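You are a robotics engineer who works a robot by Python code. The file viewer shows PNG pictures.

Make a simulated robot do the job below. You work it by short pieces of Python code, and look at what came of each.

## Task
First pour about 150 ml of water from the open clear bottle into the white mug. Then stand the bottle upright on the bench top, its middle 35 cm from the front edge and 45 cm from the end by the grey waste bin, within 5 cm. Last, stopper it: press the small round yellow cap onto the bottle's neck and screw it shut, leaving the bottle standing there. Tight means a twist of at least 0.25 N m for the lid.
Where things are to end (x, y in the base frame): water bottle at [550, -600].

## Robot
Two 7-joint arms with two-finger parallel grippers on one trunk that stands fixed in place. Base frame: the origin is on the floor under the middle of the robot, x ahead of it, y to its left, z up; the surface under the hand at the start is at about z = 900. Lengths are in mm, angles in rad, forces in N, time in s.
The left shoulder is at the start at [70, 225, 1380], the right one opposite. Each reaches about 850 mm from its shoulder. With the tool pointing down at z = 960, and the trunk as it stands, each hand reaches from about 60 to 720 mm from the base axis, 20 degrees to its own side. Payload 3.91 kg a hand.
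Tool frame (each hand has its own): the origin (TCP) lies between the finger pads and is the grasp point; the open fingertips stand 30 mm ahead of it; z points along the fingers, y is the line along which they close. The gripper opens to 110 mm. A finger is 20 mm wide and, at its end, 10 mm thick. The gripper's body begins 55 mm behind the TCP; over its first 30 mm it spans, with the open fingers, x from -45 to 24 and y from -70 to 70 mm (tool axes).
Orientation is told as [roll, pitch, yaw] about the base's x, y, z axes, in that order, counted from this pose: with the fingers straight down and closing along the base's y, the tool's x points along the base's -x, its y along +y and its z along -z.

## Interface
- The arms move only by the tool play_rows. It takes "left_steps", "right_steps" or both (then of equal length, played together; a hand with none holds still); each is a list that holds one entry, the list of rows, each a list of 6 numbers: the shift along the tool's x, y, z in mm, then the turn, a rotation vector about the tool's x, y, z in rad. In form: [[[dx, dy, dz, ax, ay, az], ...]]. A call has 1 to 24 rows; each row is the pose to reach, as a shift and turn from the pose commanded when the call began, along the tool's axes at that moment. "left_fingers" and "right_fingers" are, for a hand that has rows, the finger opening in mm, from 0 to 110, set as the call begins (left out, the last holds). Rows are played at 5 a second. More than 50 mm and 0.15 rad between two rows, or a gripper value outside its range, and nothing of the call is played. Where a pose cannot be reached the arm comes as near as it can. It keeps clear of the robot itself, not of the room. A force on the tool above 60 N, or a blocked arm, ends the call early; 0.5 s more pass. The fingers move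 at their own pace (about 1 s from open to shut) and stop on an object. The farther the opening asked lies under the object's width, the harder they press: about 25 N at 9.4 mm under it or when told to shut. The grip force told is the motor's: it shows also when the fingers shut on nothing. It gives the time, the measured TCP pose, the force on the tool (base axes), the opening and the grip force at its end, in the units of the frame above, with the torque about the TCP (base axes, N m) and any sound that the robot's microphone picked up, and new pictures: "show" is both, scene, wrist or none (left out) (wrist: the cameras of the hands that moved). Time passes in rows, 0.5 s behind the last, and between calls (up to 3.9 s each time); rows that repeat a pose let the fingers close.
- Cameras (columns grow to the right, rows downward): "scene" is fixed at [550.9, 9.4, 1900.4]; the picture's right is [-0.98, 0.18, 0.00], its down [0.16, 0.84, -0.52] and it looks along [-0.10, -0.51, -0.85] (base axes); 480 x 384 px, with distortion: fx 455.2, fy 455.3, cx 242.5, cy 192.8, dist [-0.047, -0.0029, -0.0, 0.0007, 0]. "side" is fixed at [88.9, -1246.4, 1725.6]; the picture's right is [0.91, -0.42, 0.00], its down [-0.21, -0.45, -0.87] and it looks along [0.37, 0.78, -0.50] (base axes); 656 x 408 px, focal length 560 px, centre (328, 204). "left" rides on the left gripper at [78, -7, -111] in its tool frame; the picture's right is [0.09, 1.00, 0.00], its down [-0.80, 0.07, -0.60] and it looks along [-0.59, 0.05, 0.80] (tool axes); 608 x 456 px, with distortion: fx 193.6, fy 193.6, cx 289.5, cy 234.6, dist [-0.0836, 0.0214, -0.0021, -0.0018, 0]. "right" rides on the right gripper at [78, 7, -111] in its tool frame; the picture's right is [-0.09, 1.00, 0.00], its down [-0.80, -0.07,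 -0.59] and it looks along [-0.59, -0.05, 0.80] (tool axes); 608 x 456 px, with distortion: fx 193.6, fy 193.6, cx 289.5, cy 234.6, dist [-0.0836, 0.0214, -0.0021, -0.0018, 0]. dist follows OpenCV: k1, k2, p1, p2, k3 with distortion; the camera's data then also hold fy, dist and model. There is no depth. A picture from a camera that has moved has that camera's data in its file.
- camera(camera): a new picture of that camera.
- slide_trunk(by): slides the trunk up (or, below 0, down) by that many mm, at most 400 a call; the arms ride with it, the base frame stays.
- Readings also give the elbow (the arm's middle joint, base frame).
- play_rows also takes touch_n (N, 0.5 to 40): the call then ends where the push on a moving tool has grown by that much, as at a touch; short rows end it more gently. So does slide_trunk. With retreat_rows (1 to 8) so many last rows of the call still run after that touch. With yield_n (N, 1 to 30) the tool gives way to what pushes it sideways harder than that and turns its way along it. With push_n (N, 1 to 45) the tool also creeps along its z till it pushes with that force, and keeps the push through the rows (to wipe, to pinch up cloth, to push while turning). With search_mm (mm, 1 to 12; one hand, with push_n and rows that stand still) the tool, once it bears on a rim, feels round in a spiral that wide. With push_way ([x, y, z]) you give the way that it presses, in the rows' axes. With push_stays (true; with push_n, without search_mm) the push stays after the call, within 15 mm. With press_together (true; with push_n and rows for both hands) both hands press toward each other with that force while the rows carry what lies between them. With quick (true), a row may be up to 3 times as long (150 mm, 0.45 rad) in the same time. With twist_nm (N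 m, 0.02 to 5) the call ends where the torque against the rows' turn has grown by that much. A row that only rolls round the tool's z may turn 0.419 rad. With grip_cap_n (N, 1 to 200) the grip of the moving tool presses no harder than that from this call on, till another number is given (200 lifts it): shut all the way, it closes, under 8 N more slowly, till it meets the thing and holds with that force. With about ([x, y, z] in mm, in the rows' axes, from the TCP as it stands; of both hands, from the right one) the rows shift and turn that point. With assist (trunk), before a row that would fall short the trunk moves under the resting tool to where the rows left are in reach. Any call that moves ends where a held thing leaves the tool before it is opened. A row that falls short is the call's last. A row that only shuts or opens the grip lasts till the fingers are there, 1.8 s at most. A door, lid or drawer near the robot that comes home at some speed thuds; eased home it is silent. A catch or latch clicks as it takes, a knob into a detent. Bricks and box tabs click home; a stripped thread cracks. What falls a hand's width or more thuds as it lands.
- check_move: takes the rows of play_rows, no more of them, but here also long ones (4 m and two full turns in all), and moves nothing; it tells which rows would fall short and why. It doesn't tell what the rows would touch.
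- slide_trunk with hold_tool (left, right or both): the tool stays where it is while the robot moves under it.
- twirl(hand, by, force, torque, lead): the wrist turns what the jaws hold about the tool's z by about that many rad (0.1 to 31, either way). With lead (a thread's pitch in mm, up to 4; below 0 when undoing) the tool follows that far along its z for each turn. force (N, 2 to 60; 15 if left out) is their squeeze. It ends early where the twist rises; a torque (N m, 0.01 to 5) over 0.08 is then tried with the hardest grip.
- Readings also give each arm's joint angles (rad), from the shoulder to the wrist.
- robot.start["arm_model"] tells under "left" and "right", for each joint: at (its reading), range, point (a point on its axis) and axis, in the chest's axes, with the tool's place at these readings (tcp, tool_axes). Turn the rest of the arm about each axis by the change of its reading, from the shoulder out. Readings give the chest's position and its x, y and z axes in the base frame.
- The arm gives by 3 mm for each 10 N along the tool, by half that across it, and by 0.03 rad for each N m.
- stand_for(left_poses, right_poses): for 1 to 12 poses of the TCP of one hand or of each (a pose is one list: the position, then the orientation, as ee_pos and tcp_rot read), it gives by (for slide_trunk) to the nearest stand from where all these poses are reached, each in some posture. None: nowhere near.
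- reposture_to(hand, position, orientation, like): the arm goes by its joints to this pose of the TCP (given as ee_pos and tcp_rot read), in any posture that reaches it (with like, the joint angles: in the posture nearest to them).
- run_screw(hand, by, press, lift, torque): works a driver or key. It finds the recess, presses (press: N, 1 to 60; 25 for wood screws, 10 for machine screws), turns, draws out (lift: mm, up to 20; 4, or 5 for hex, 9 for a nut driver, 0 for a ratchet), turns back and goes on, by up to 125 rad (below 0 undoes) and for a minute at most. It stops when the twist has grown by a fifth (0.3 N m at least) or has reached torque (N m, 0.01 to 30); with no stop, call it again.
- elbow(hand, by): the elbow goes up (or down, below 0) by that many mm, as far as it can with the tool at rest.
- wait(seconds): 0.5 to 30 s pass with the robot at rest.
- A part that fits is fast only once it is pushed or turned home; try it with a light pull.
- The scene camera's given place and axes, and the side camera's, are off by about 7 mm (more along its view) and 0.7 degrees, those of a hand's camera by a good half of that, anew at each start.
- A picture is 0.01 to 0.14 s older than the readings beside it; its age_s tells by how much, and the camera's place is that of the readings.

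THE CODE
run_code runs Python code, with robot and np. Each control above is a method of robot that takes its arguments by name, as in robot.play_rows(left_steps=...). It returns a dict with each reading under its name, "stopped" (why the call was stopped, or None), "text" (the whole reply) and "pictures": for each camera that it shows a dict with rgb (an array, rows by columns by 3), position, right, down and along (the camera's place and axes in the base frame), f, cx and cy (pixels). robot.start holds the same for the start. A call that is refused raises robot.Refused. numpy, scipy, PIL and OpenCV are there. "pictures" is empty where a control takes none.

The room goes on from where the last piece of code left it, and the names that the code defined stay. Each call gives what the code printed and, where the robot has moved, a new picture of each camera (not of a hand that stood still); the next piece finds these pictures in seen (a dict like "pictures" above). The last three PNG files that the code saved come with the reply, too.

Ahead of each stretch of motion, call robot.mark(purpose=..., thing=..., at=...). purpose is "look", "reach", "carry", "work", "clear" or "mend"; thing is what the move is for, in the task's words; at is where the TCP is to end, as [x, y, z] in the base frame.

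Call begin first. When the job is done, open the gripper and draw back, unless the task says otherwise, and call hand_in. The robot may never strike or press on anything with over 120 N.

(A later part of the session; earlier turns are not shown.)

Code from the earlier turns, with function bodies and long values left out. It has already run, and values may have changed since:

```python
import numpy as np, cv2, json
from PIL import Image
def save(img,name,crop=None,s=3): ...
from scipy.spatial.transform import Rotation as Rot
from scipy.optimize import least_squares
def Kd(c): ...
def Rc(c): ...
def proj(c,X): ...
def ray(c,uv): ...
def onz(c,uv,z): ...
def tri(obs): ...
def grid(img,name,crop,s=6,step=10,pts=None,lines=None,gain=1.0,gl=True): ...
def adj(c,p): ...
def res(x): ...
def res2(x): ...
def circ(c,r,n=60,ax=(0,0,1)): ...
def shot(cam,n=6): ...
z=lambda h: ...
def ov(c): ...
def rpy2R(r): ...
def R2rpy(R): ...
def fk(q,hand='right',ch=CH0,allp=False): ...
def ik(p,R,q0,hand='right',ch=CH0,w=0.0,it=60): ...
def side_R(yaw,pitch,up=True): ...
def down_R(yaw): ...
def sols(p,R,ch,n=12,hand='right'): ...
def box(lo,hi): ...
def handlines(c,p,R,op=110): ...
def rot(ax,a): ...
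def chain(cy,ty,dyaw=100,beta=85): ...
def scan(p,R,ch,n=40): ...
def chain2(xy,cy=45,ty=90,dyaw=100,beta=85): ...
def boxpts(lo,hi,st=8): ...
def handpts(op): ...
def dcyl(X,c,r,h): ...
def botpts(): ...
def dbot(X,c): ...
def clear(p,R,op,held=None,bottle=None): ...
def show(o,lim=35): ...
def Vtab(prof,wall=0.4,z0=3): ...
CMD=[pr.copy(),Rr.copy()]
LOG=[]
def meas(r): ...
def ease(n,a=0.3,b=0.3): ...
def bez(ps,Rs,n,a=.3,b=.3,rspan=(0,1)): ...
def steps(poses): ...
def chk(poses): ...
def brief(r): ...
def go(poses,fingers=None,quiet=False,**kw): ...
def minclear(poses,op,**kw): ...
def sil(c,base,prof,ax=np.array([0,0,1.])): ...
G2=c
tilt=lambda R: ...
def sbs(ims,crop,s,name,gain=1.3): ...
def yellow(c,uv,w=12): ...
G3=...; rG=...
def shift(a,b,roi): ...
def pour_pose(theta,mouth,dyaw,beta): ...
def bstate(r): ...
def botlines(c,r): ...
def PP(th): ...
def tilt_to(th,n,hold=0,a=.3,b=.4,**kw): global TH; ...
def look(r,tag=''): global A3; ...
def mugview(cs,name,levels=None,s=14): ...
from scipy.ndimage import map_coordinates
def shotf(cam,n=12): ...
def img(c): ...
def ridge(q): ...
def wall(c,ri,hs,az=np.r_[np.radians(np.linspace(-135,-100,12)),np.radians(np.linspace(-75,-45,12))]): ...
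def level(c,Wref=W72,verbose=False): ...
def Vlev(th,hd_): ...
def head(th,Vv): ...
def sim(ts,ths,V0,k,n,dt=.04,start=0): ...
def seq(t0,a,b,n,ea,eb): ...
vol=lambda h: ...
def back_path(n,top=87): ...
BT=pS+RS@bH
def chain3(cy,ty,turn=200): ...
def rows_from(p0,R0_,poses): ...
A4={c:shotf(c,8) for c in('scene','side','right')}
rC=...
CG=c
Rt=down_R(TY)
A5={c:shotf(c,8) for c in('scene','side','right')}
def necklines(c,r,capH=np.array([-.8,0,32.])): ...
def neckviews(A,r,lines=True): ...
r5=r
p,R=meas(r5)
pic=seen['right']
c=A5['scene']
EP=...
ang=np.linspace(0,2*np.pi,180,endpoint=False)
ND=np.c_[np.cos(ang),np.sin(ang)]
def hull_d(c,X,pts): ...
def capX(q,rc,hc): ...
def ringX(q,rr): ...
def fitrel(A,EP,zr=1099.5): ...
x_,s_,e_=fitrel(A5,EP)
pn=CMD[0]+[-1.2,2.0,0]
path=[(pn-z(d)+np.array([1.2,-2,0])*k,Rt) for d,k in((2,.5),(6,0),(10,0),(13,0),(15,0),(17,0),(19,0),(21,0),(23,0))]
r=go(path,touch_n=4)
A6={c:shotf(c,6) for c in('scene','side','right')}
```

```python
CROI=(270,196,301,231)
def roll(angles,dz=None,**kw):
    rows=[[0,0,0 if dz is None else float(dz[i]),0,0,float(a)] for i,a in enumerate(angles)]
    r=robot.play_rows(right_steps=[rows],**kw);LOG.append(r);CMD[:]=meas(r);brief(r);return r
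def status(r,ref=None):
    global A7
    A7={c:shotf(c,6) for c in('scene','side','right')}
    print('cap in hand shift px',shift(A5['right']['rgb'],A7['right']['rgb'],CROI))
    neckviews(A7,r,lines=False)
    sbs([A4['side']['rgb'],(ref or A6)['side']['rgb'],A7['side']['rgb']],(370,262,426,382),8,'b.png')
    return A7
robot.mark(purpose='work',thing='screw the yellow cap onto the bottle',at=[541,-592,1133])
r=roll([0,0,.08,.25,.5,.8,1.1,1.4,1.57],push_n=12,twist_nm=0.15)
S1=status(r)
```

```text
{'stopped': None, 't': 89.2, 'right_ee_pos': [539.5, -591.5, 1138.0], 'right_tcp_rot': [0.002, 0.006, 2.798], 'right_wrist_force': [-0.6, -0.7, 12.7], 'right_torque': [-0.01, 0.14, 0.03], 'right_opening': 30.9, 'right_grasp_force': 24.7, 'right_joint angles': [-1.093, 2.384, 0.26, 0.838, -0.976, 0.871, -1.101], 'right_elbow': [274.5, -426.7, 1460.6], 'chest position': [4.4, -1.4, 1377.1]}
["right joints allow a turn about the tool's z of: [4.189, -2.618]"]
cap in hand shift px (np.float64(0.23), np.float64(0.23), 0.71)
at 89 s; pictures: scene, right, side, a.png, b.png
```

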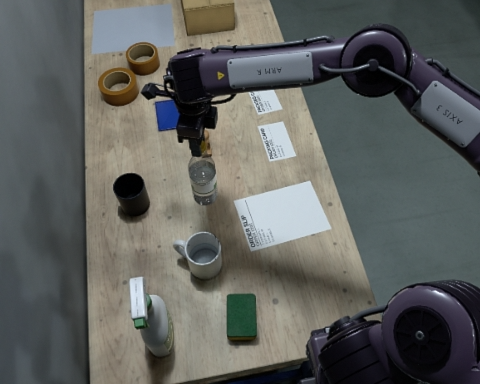

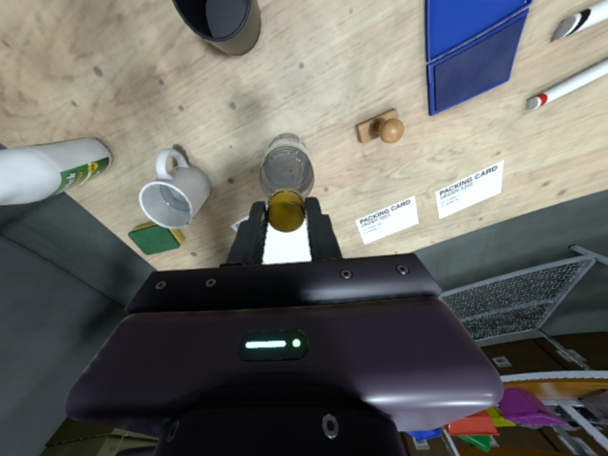

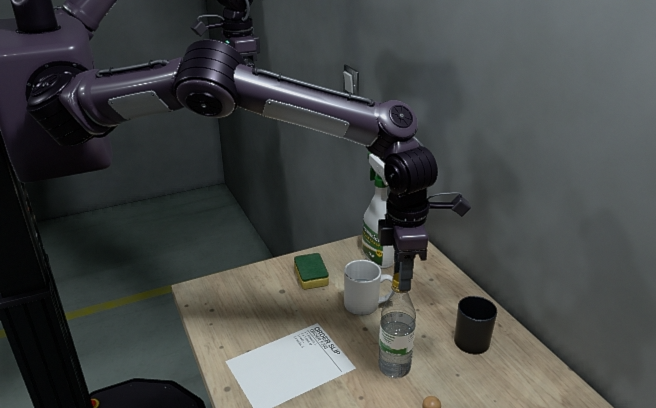

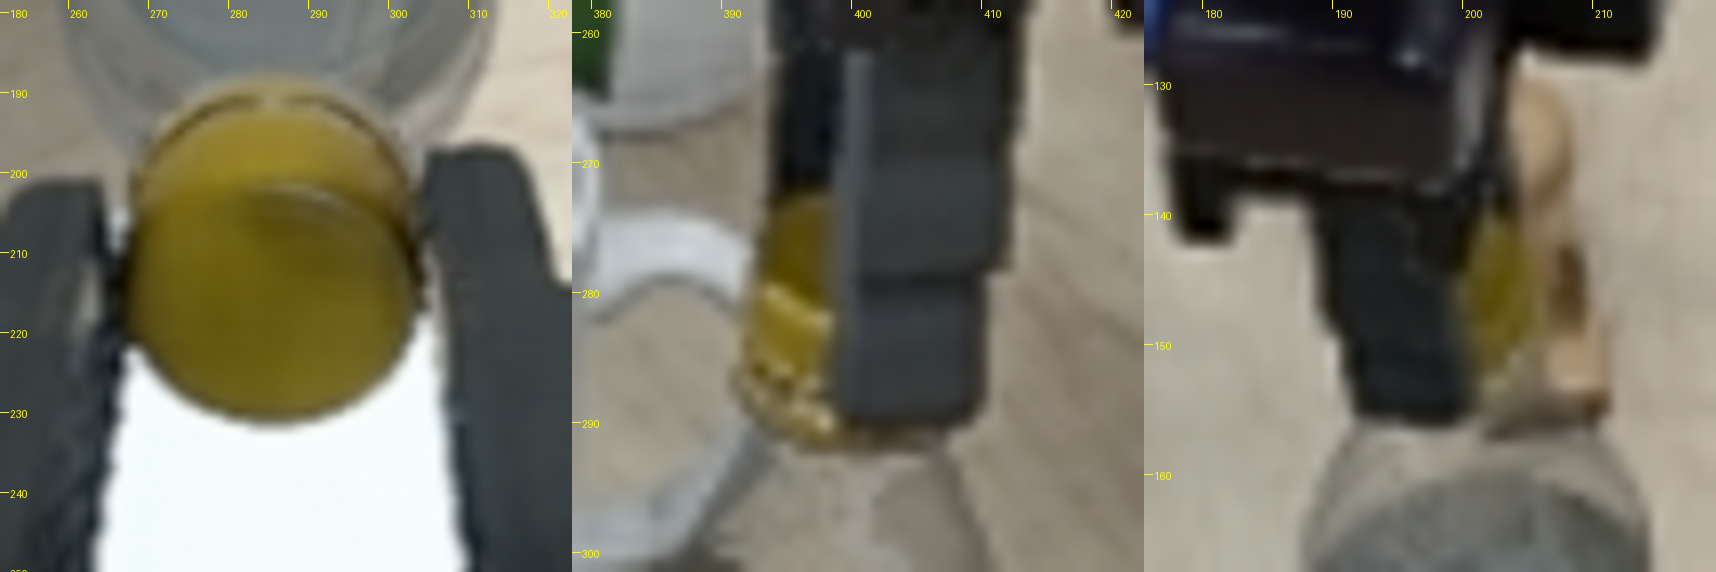

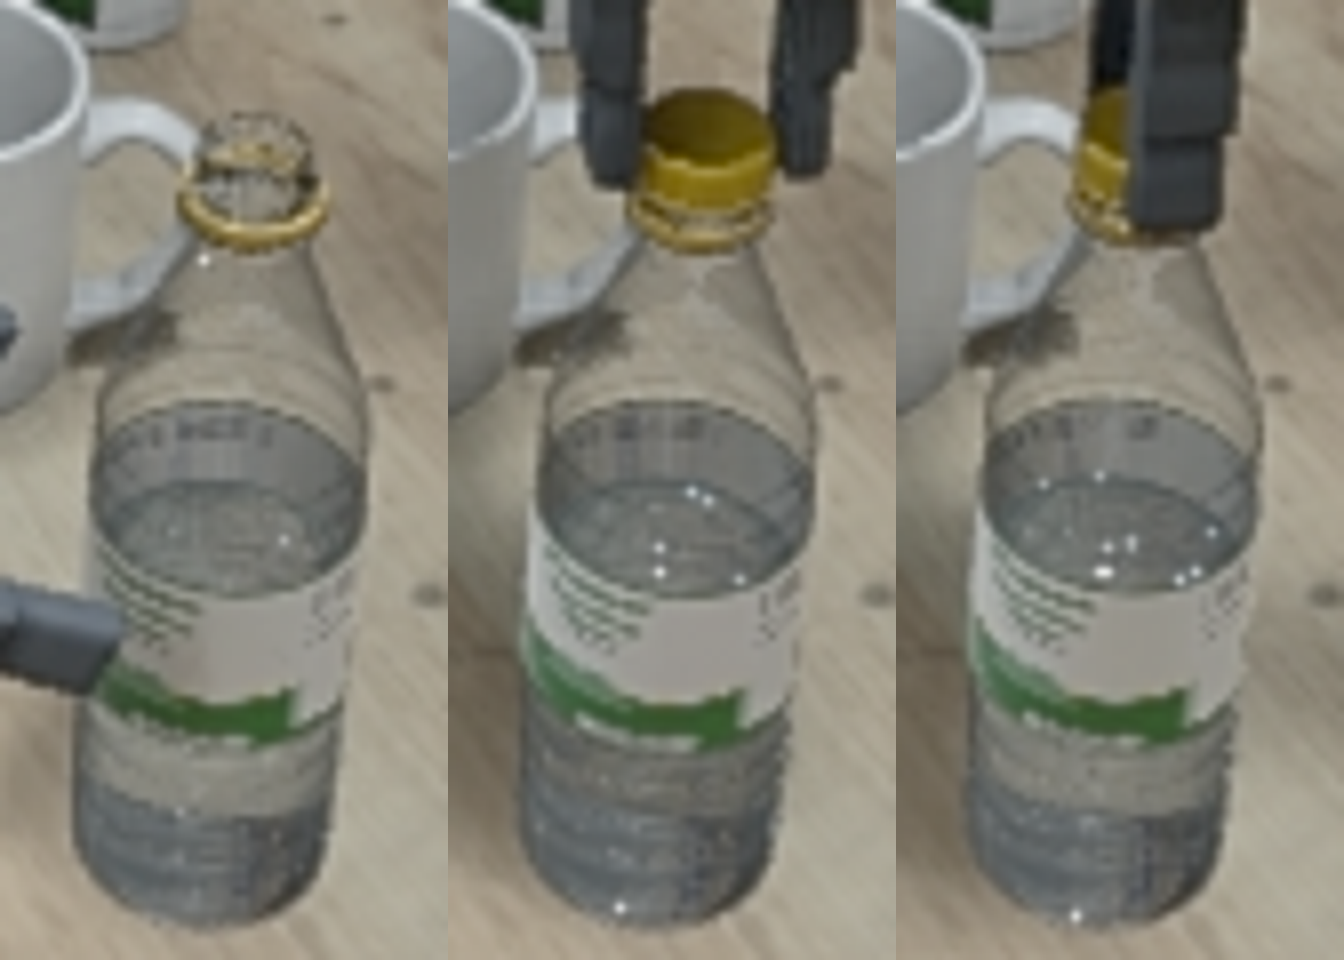

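```python
angs=3.9*ease(19,.15,.15)
print(np.diff(np.r_[0,angs]).max(),robot.check_move(right_steps=[[[0,0,2,0,0,float(a)] for a in angs]])['text'])
r=roll(angs,push_n=15,twist_nm=0.15)
S2=status(r,S1)
```

```text
0.2303776649110425 every row is in reach
{'stopped': None, 't': 94.6, 'right_ee_pos': [540.5, -591.7, 1136.1], 'right_tcp_rot': [0.002, -0.007, -1.103], 'right_wrist_force': [-1.1, -1.0, 14.5], 'right_torque': [-0.23, 0.24, 0.14], 'right_opening': 30.9, 'right_grasp_force': 24.9, 'right_joint angles': [-1.154, 2.365, 0.387, 0.764, -1.098, 0.819, 2.691], 'right_elbow': [278.4, -430.8, 1450.4], 'chest position': [3.4, -0.9, 1378.1]}
["right joints allow a turn about the tool's z of: [0.175, -6.283]"]
cap in hand shift px (np.float64(0.99), np.float64(1.05), 0.712)
at 95 s; pictures: scene, right, side, a.png, b.png
```

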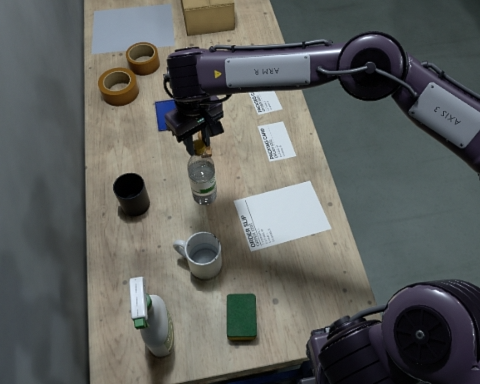

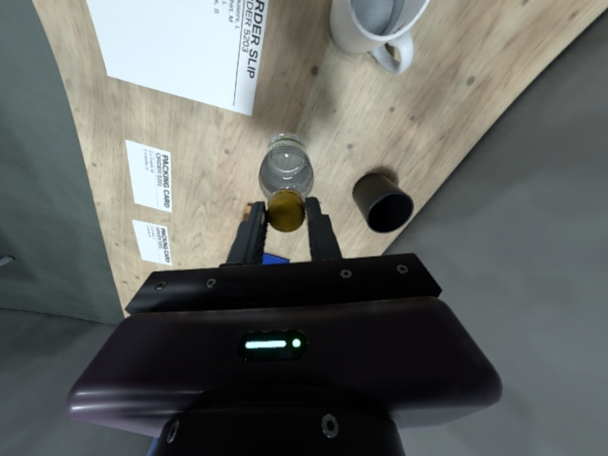

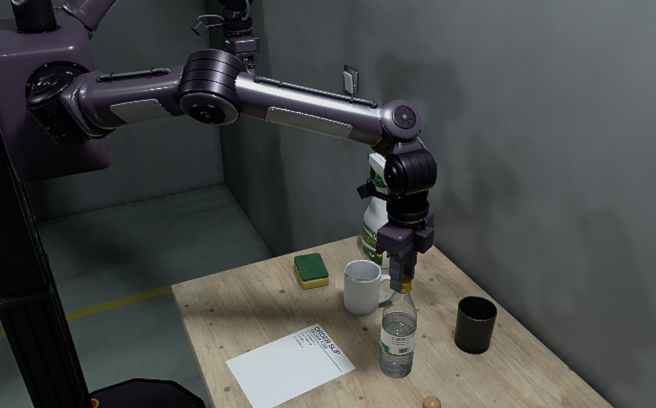

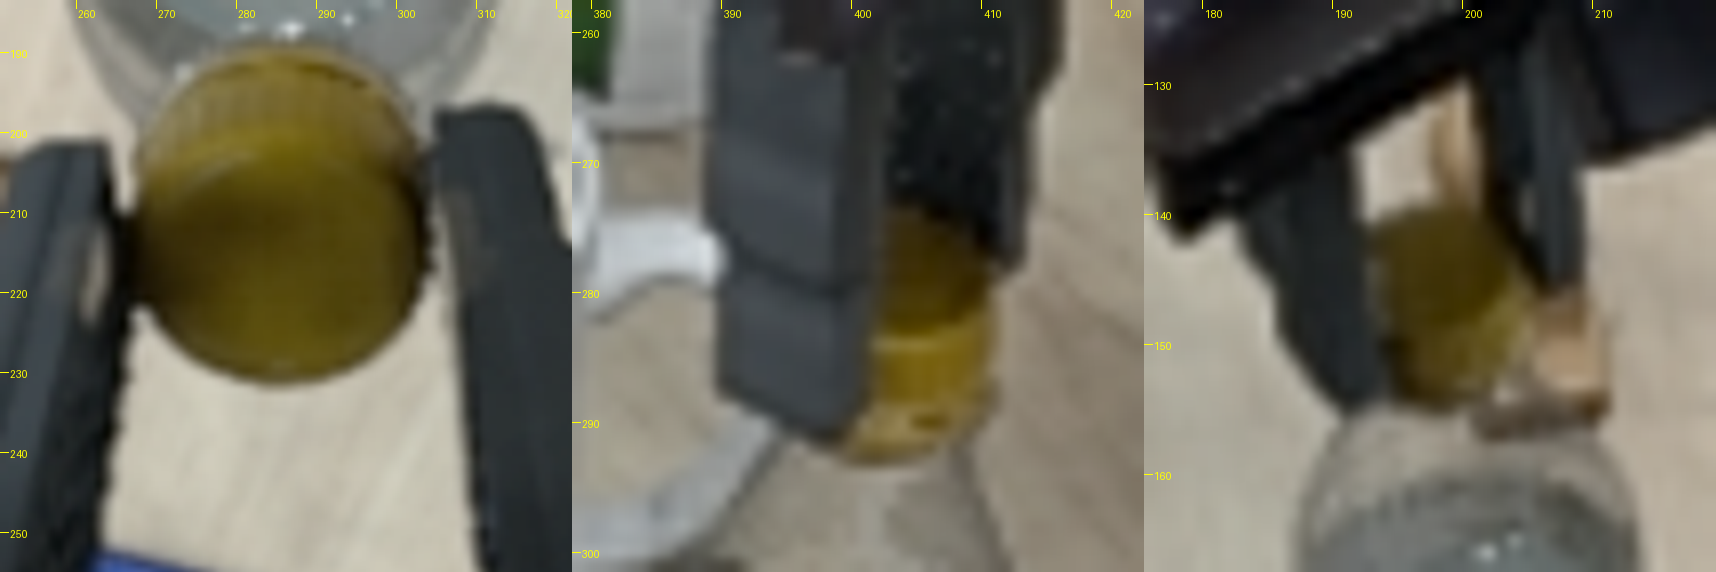

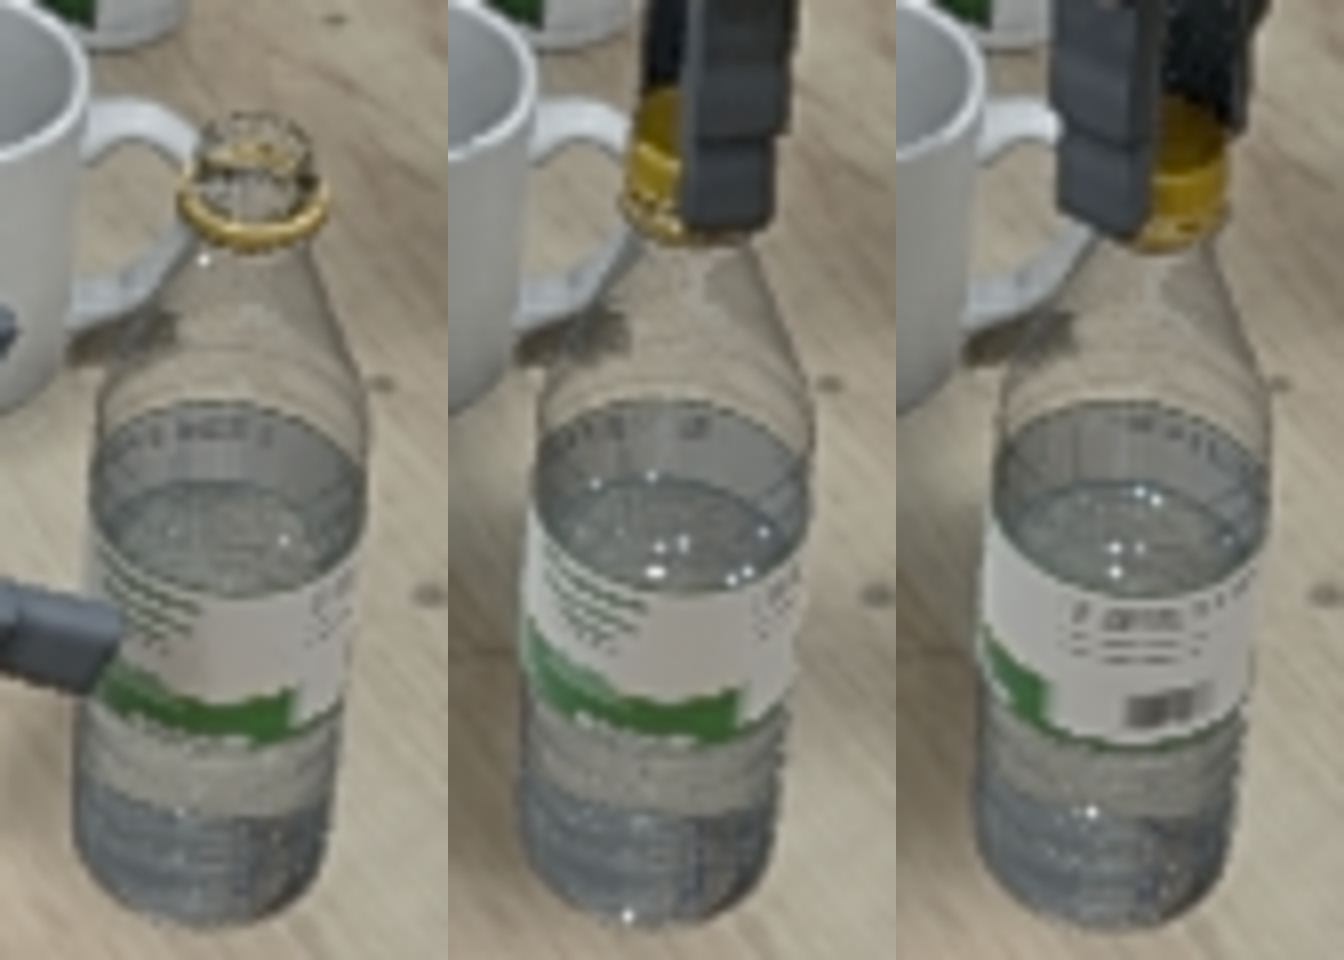

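```python
r=roll([0],right_fingers=46)
if r['right_opening']>42:
    pO,RO=meas(r)
    yaw0=np.degrees(r['right_tcp_rot'][2]);tgt=np.array([540.3,-591.4,1136.0])
    angs=ease(7,.2,.25)
    Rn=down_R(yaw0+125)
    rows=[]
    for s in angs:
        # pure roll with a small recentring shift
        rows.append(list(map(float,np.r_[RO.T@(tgt-pO)*min(1,s*2),0,0,-np.radians(125)*s])))
    print(np.abs(np.diff(np.r_[0,np.array(rows)[:,5]])).max(),(tgt-pO))
    try: print(robot.check_move(right_steps=[rows])['text'])
    except Exception as e: print(e)
```

```text
{'stopped': None, 't': 96.6, 'right_ee_pos': [541.3, -592.0, 1136.0], 'right_tcp_rot': [-0.004, -0.002, -1.103], 'right_wrist_force': [-0.9, -0.1, 0.0], 'right_mean force': [-0.23, 0.06, -0.32], 'right_torque': [-0.01, -0.01, 0.01], 'right_opening': 45.7, 'right_grasp_force': 0.0, 'right_joint angles': [-1.148, 2.37, 0.382, 0.764, -1.105, 0.826, 2.688], 'right_elbow': [278.9, -427.6, 1450.6], 'chest position': [6.0, -3.5, 1377.4]}
["right joints allow a turn about the tool's z of: [0.175, -6.283]"]
0.37259283946183697 [-1.   0.6  0. ]
every row is in reach
at 97 s; pictures: scene, right, side
```

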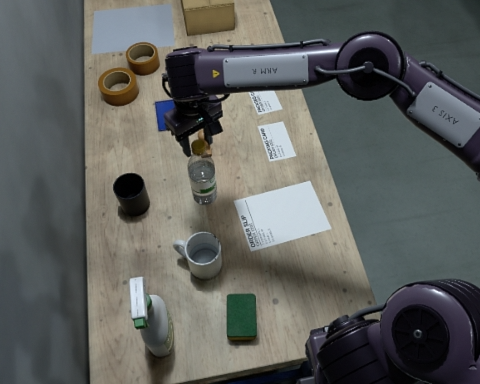

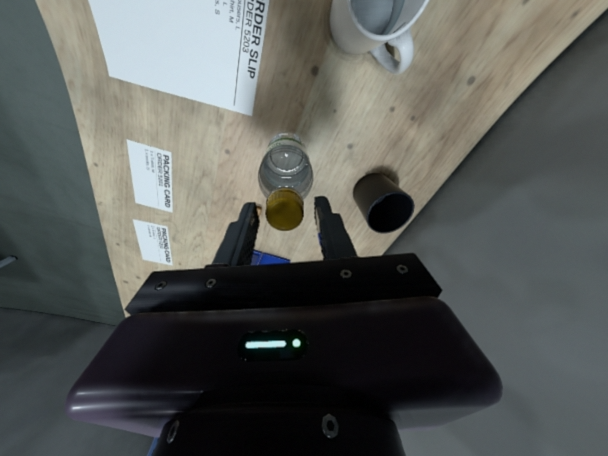

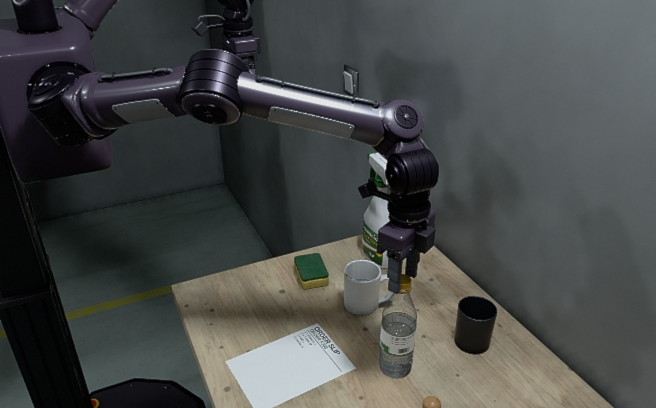

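```python
try:
    r=robot.play_rows(right_steps=[rows])
except robot.Refused as e:
    print(e);r=robot.play_rows(right_steps=[[[0,0,0,0,0,w[5]] for w in rows]])
LOG.append(r);CMD[:]=meas(r);brief(r);r8=r
S3=status(r,S2)
c=S3['right'];grid(c['rgb'],'a.png',(252,176,320,240),12,step=5,gain=1.2)
c=S3['side'];grid(c['rgb'],'b.png',(382,264,422,300),22,step=5,gain=1.4)
c=S3['scene'];grid(c['rgb'],'c.png',(182,130,214,162),24,step=5,gain=1.4)
```

```text
{'stopped': None, 't': 98.4, 'right_ee_pos': [539.5, -589.7, 1128.1], 'right_tcp_rot': [0.005, -0.002, 1.082], 'right_wrist_force': [0.9, 0.2, -0.4], 'right_torque': [0.01, -0.01, 0.03], 'right_opening': 45.7, 'right_grasp_force': 0.1, 'right_joint angles': [-0.981, 2.485, -0.136, 1.023, -0.408, 0.976, 1.08], 'right_elbow': [275.6, -412.0, 1490.2], 'chest position': [6.4, -3.2, 1377.3]}
["right joints allow a turn about the tool's z of: [2.443, -4.363]"]
cap in hand shift px (np.float64(-5.8), np.float64(8.33), 0.452)
at 98 s; pictures: scene, right, side, a.png, b.png, c.png
```

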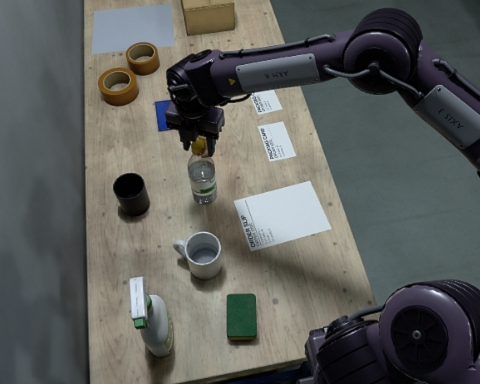

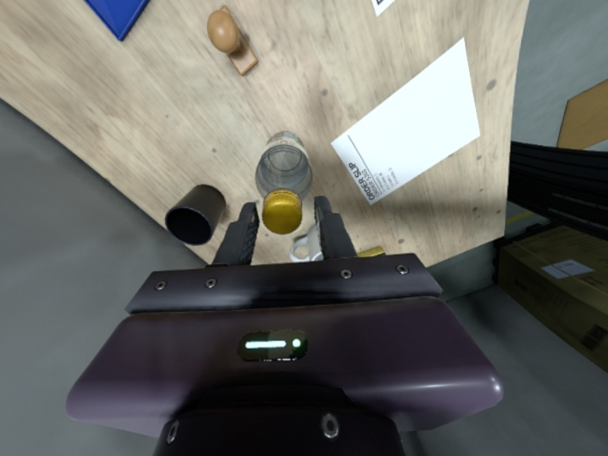

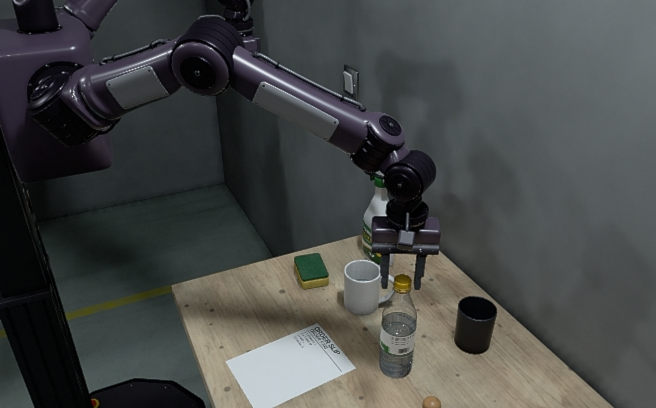

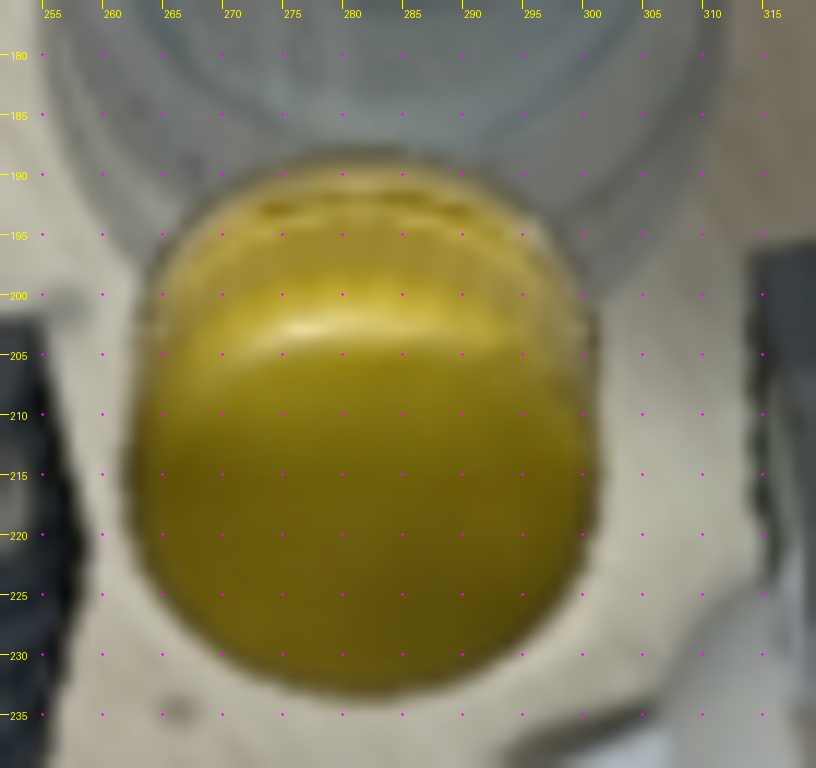

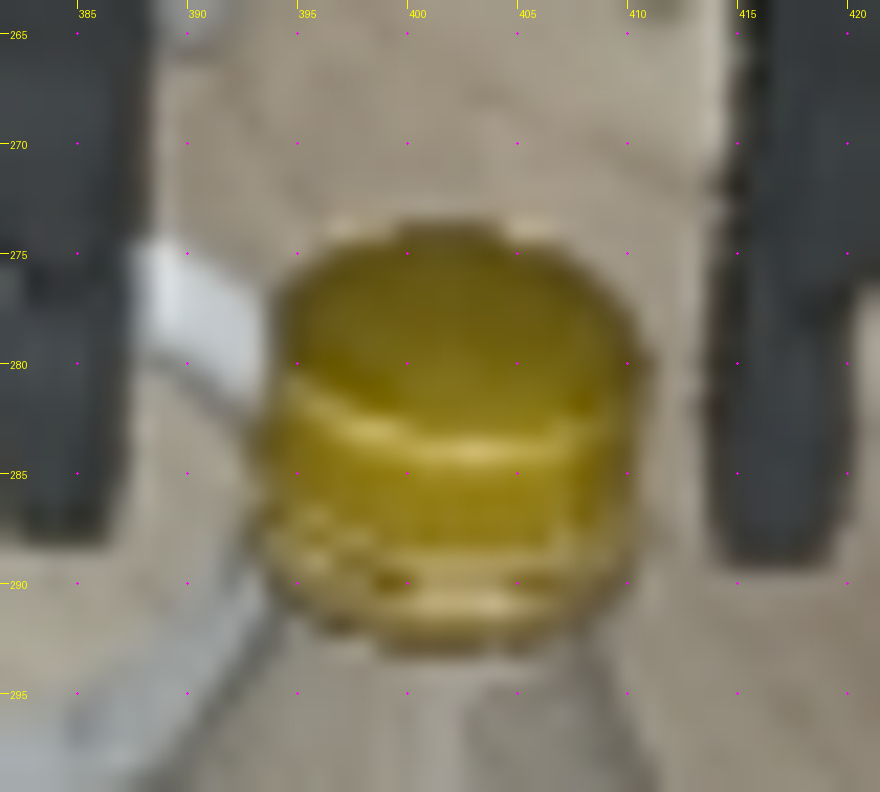

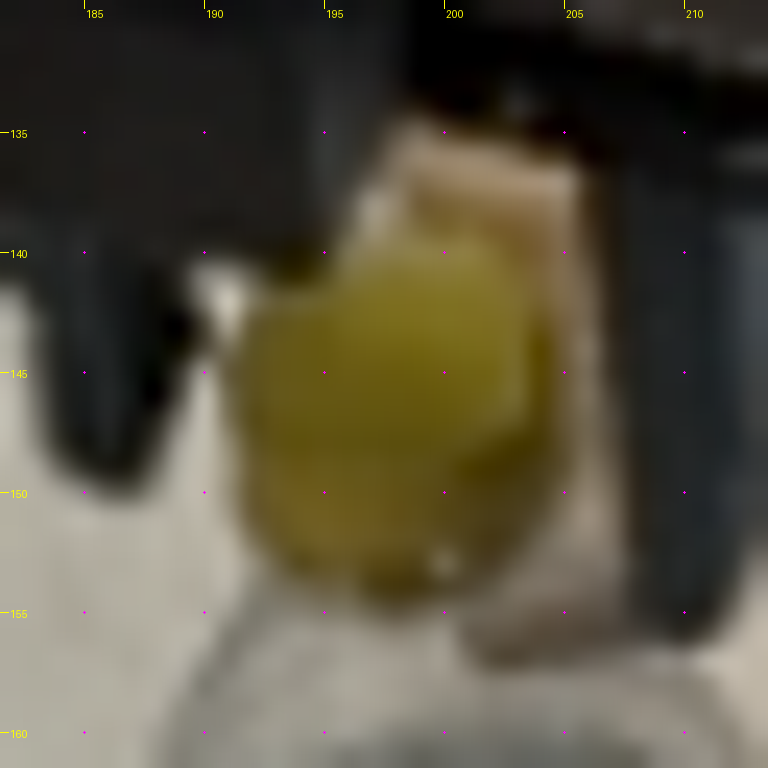

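```python
# hand camera fixed in the tool frame
camT=dict(A5['right']);p,R=meas(r5)
camT['position']=np.array([79.2,9.3,-112.6]);M_=R.T@Rc(A5['right']);camT['right'],camT['down'],camT['along']=M_.T
def capT(q,rc=15.1,hc=12.8): return np.concatenate([circ(q,rc,40),circ(q-z(hc-1.5),rc,40),circ(q-z(hc),rc-1.2,40)])
def fitcap(pts,zb,sz):
    o=least_squares(lambda q:np.r_[hull_d(camT,capT(q),pts)/.3,(q[2]-zb)/sz],[0,0,zb]);return o.x,np.sqrt(np.mean(o.fun**2))
ref,e=fitcap(EP['right']['cap'],32.3,.01);print(ref,e)
now=[(261.6,216),(262.7,222.5),(266.5,228),(273,232.6),(282,234.2),(290,232.6),(297,228),(300.6,222),(301.8,215)]
for sz in(.01,1,5): q,e=fitcap(now,24.3,sz);print(q,e,q-ref)
q,e=fitcap(now,24.5,1);dT=q-ref
p8,R8=meas(r8);print(R8@dT,p8+R8@dT)
```

```text
[-0.698 -0.791 32.3  ] 0.8720709650721713
[ 2.667 -3.237 24.3  ] 0.66507932308084 [ 3.365 -2.446 -8.   ]
[ 3.095 -3.171 23.739] 0.6174626851047814 [ 3.793 -2.38  -8.561]
[ 3.527 -3.102 23.173] 0.5637850978354073 [ 4.225 -2.312 -9.126]
[ 0.397 -4.438  8.438] [ 539.897 -594.138 1136.538]
at 98 s; pictures: none, as the robot has not moved
```

```python
d=np.array([3.3,-2.4,-8.0])
r=robot.play_rows(right_steps=[[list(map(float,np.r_[d*s,0,0,0])) for s in(.3,.8,1)]]);LOG.append(r);CMD[:]=meas(r);brief(r);r9=r
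S4={c:shotf(c,6) for c in('scene','side','right')}
c=S4['right'];L=[proj(camT,circ(ref-z(h),rr)) for h,rr in((0,15.1),(11.5,15.1))]
grid(c['rgb'],'a.png',(252,176,320,240),12,step=5,gain=1.2,lines=L)
c=S4['side'];grid(c['rgb'],'b.png',(382,264,422,300),22,step=5,gain=1.4)
```

```text
{'stopped': None, 't': 99.3, 'right_ee_pos': [540.2, -594.4, 1136.7], 'right_tcp_rot': [0.003, -0.001, 1.076], 'right_wrist_force': [-0.2, 0.3, 0.1], 'right_torque': [-0.01, 0.02, -0.03], 'right_opening': 45.7, 'right_grasp_force': 0.1, 'right_joint angles': [-0.972, 2.487, -0.145, 1.007, -0.414, 0.997, 1.077], 'right_elbow': [276.1, -410.0, 1494.9], 'chest position': [6.1, -3.4, 1377.3]}
["right joints allow a turn about the tool's z of: [2.443, -4.363]"]
at 99 s; pictures: scene, right, side, a.png, b.png
```

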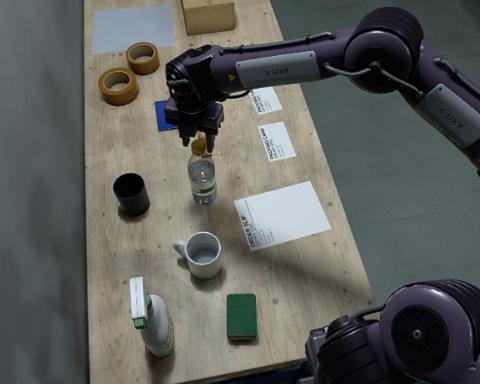

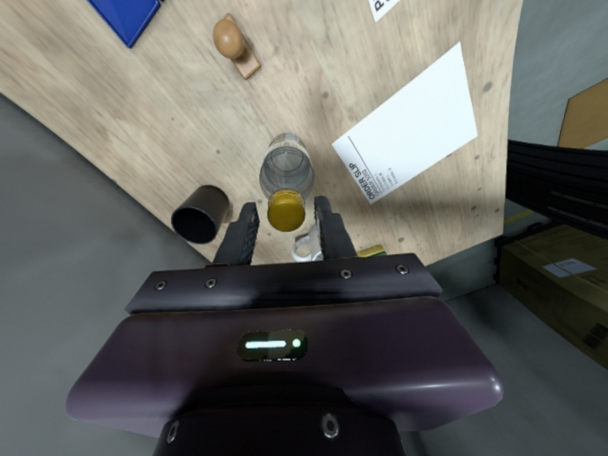

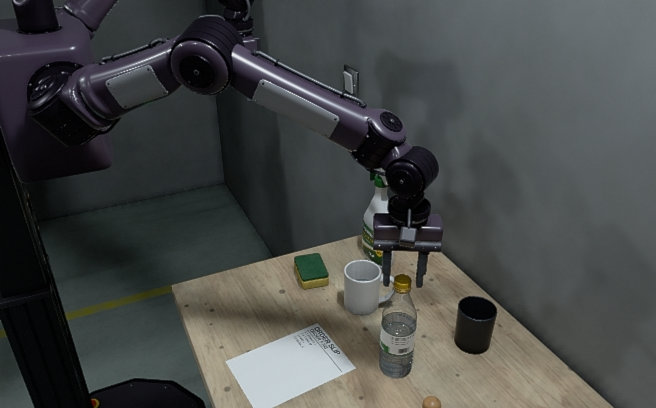

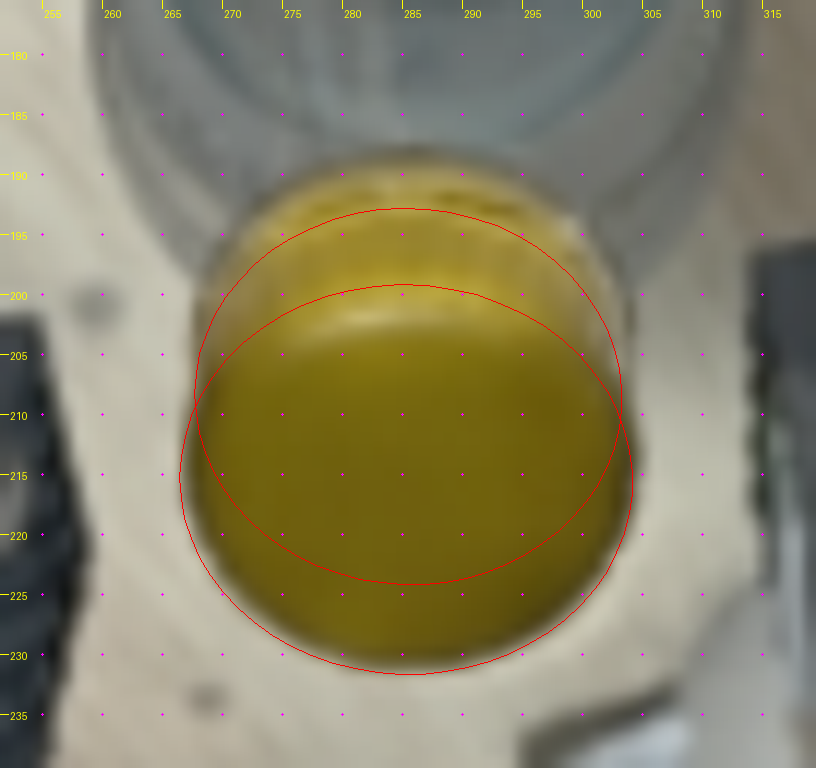

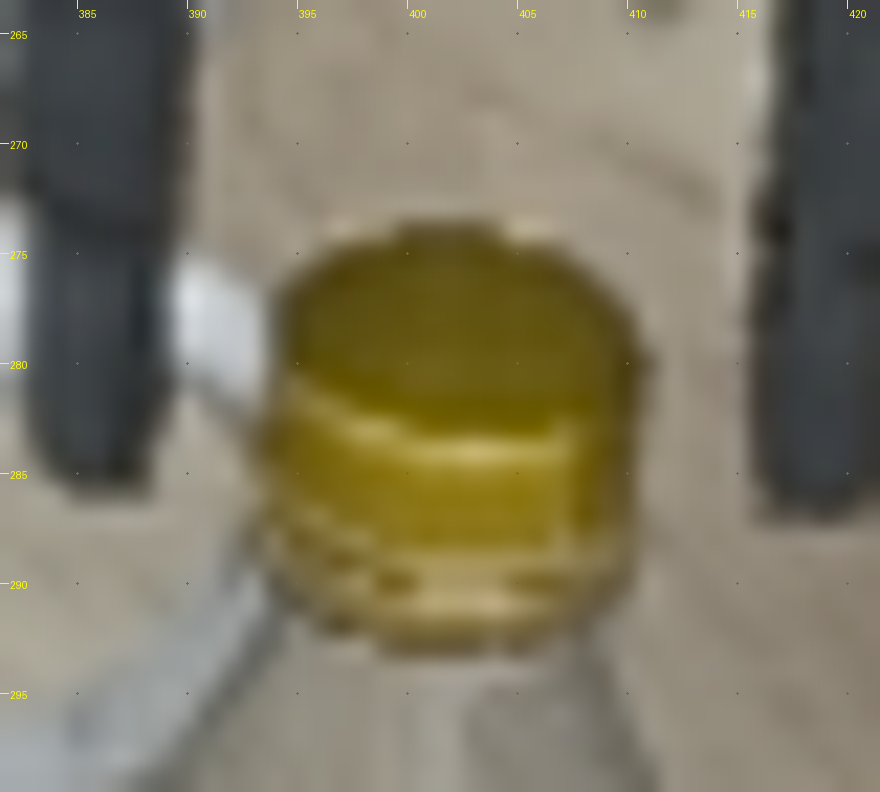

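```python
r=roll([0],right_fingers=0);rg2=r
S5=shotf('right',5)
r=roll([0]*6,push_n=36,push_stays=True);r10=r
S6={c:shotf(c,5) for c in('side','right')}
print(shift(S5['rgb'],S6['right']['rgb'],CROI))
sbs([S5['rgb'],S6['right']['rgb']],(256,176,316,240),10,'a.png')
sbs([S4['side']['rgb'],S6['side']['rgb']],(382,264,422,300),16,'b.png')
```

```text
{'stopped': None, 't': 100.5, 'right_ee_pos': [539.8, -593.5, 1135.5], 'right_tcp_rot': [-0.002, -0.005, 1.077], 'right_wrist_force': [0.5, -0.9, 0.1], 'right_mean force': [-0.07, -0.09, 0.16], 'right_torque': [0.0, -0.01, 0.02], 'right_opening': 30.6, 'right_grasp_force': 25.4, 'right_joint angles': [-0.967, 2.484, -0.143, 1.014, -0.414, 0.99, 1.075], 'right_elbow': [275.9, -410.3, 1496.7], 'chest position': [6.3, -3.6, 1377.3]}
["right joints allow a turn about the tool's z of: [2.443, -4.363]"]
{'stopped': None, 't': 101.9, 'right_ee_pos': [539.4, -592.7, 1135.6], 'right_tcp_rot': [-0.015, -0.002, 1.073], 'right_wrist_force': [-4.1, -0.8, 37.6], 'right_mean force': [-2.36, -1.0, 23.53], 'right_still pressing with': 36, 'right_torque': [-0.01, 0.31, -0.04], 'right_opening': 30.6, 'right_grasp_force': 25.2, 'right_joint angles': [-1.012, 2.484, -0.124, 0.967, -0.403, 0.998, 1.082], 'right_elbow': [278.6, -407.8, 1486.9], 'chest position': [-0.6, 1.9, 1379.1]}
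["right joints allow a turn about the tool's z of: [2.269, -4.538]"]
(np.float64(0.07), np.float64(0.1), 0.994)
at 102 s; pictures: scene, right, left, side, a.png, b.png
```

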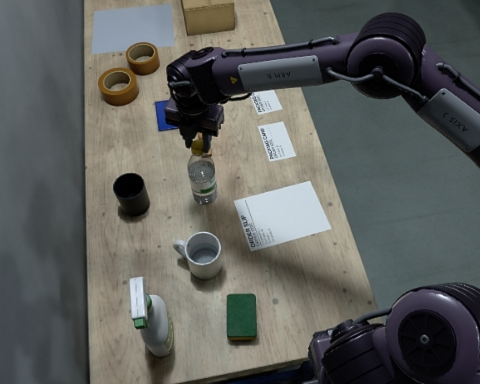

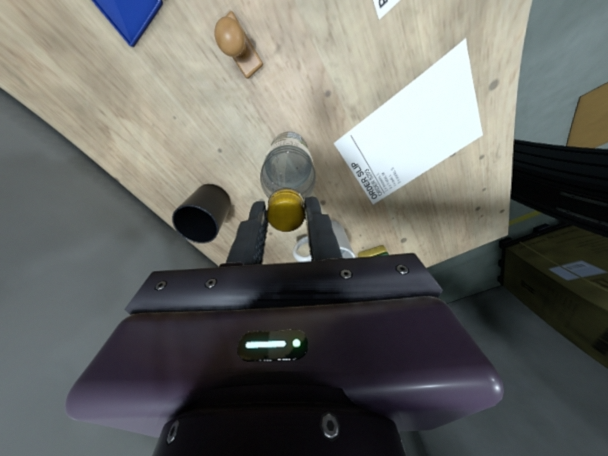

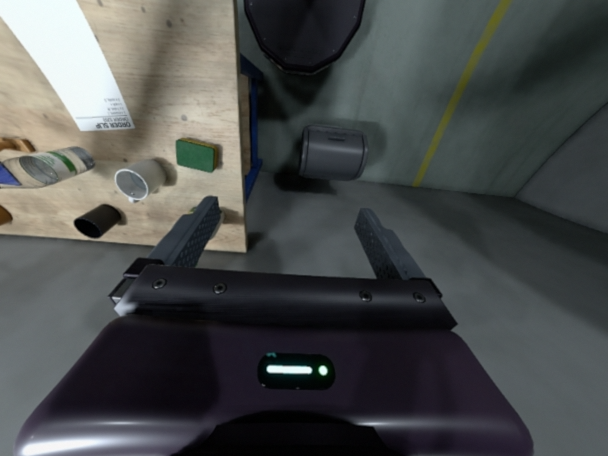

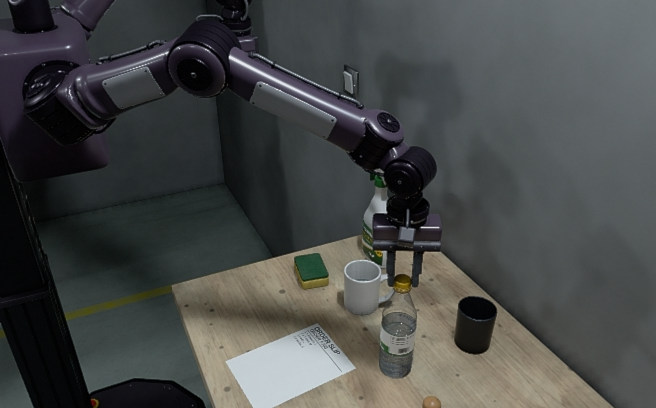

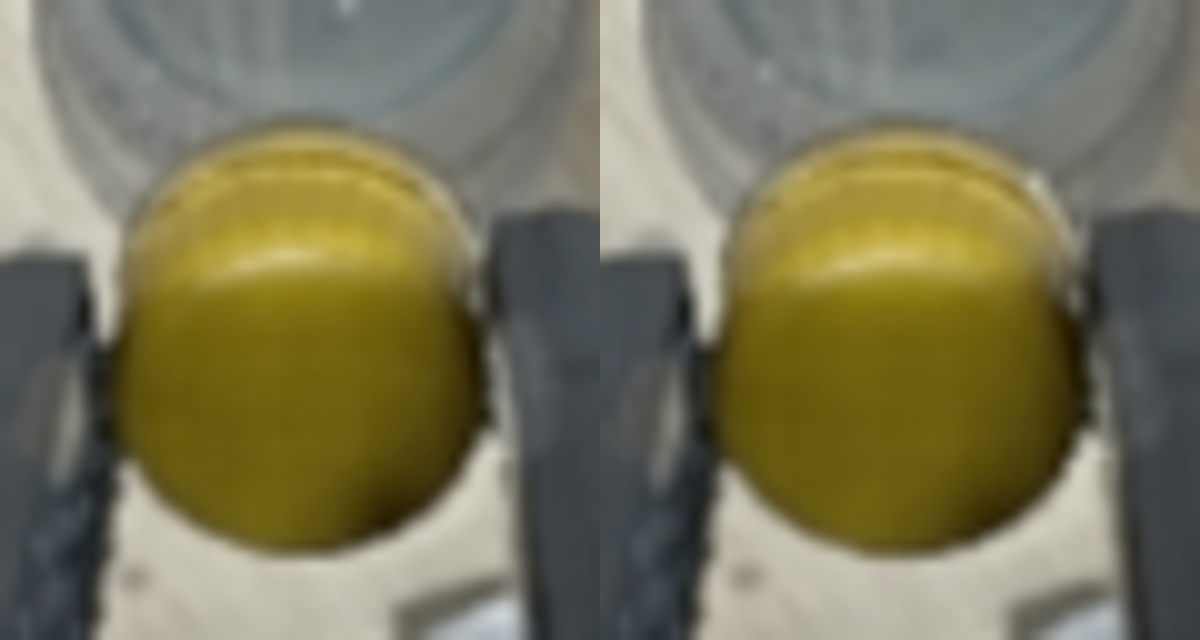

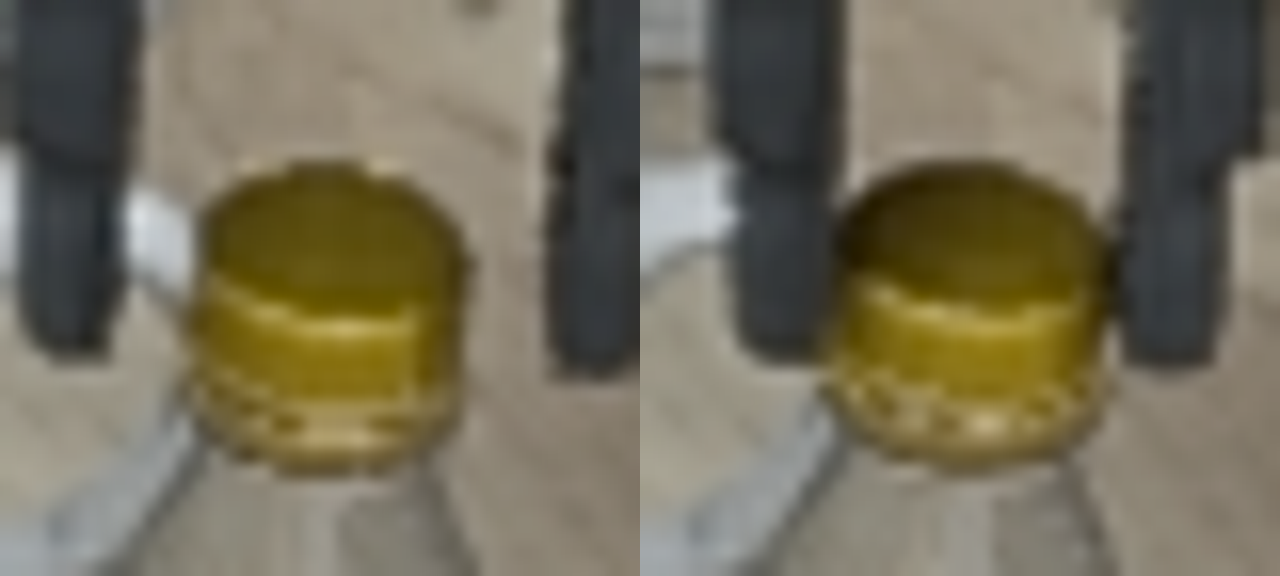

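```python
angs=0.8*ease(14,.15,.15)
r=roll(angs,push_n=37,push_stays=True,twist_nm=0.34);r11=r
print('turned',r10['right_tcp_rot'][2]-r['right_tcp_rot'][2])
S7={c:shotf(c,6) for c in('side','right','scene')}
print(shift(S5['rgb'],S7['right']['rgb'],CROI))
sbs([S5['rgb'],S7['right']['rgb']],(256,176,316,240),10,'a.png')
sbs([S6['side']['rgb'],S7['side']['rgb']],(370,262,426,382),8,'b.png')
def unwrap_label(c,b=BT):
    az=np.radians(np.arange(170,300,1.));hh=np.arange(60,108,1.)
    Aa,Hh=np.meshgrid(az,hh[::-1]);X=np.c_[b[0]+31.8*np.cos(Aa.ravel()),b[1]+31.8*np.sin(Aa.ravel()),900+Hh.ravel()]
    uv=proj(c,X);return np.stack([map_coordinates(img(c)[...,k],[uv[:,1],uv[:,0]],order=1).reshape(Aa.shape) for k in range(3)],-1).astype(np.uint8)
U=[unwrap_label(c,BT+[1,-1,0]) for c in(S6['side'],S7['side'])]
Image.fromarray(np.concatenate(U,0)).resize((130*6,96*6),Image.BICUBIC).save('c.png')
```

```text
{'stopped': None, 't': 107.1, 'right_ee_pos': [544.0, -591.6, 1135.3], 'right_tcp_rot': [-0.011, -0.024, 0.29], 'right_wrist_force': [2.0, -0.4, 36.5], 'right_still pressing with': 37, 'right_torque': [0.01, -0.08, 0.27], 'right_opening': 30.6, 'right_grasp_force': 24.7, 'right_joint angles': [-1.052, 2.421, 0.08, 0.902, -0.702, 0.937, 1.625], 'right_elbow': [273.5, -423.8, 1473.8], 'chest position': [1.4, 3.5, 1378.7]}
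["right joints allow a turn about the tool's z of: [1.396, -5.236]"]
turned 0.7829999999999999
(np.float64(2.15), np.float64(-0.96), 0.72)
at 107 s; pictures: scene, right, side, a.png, b.png, c.png
```

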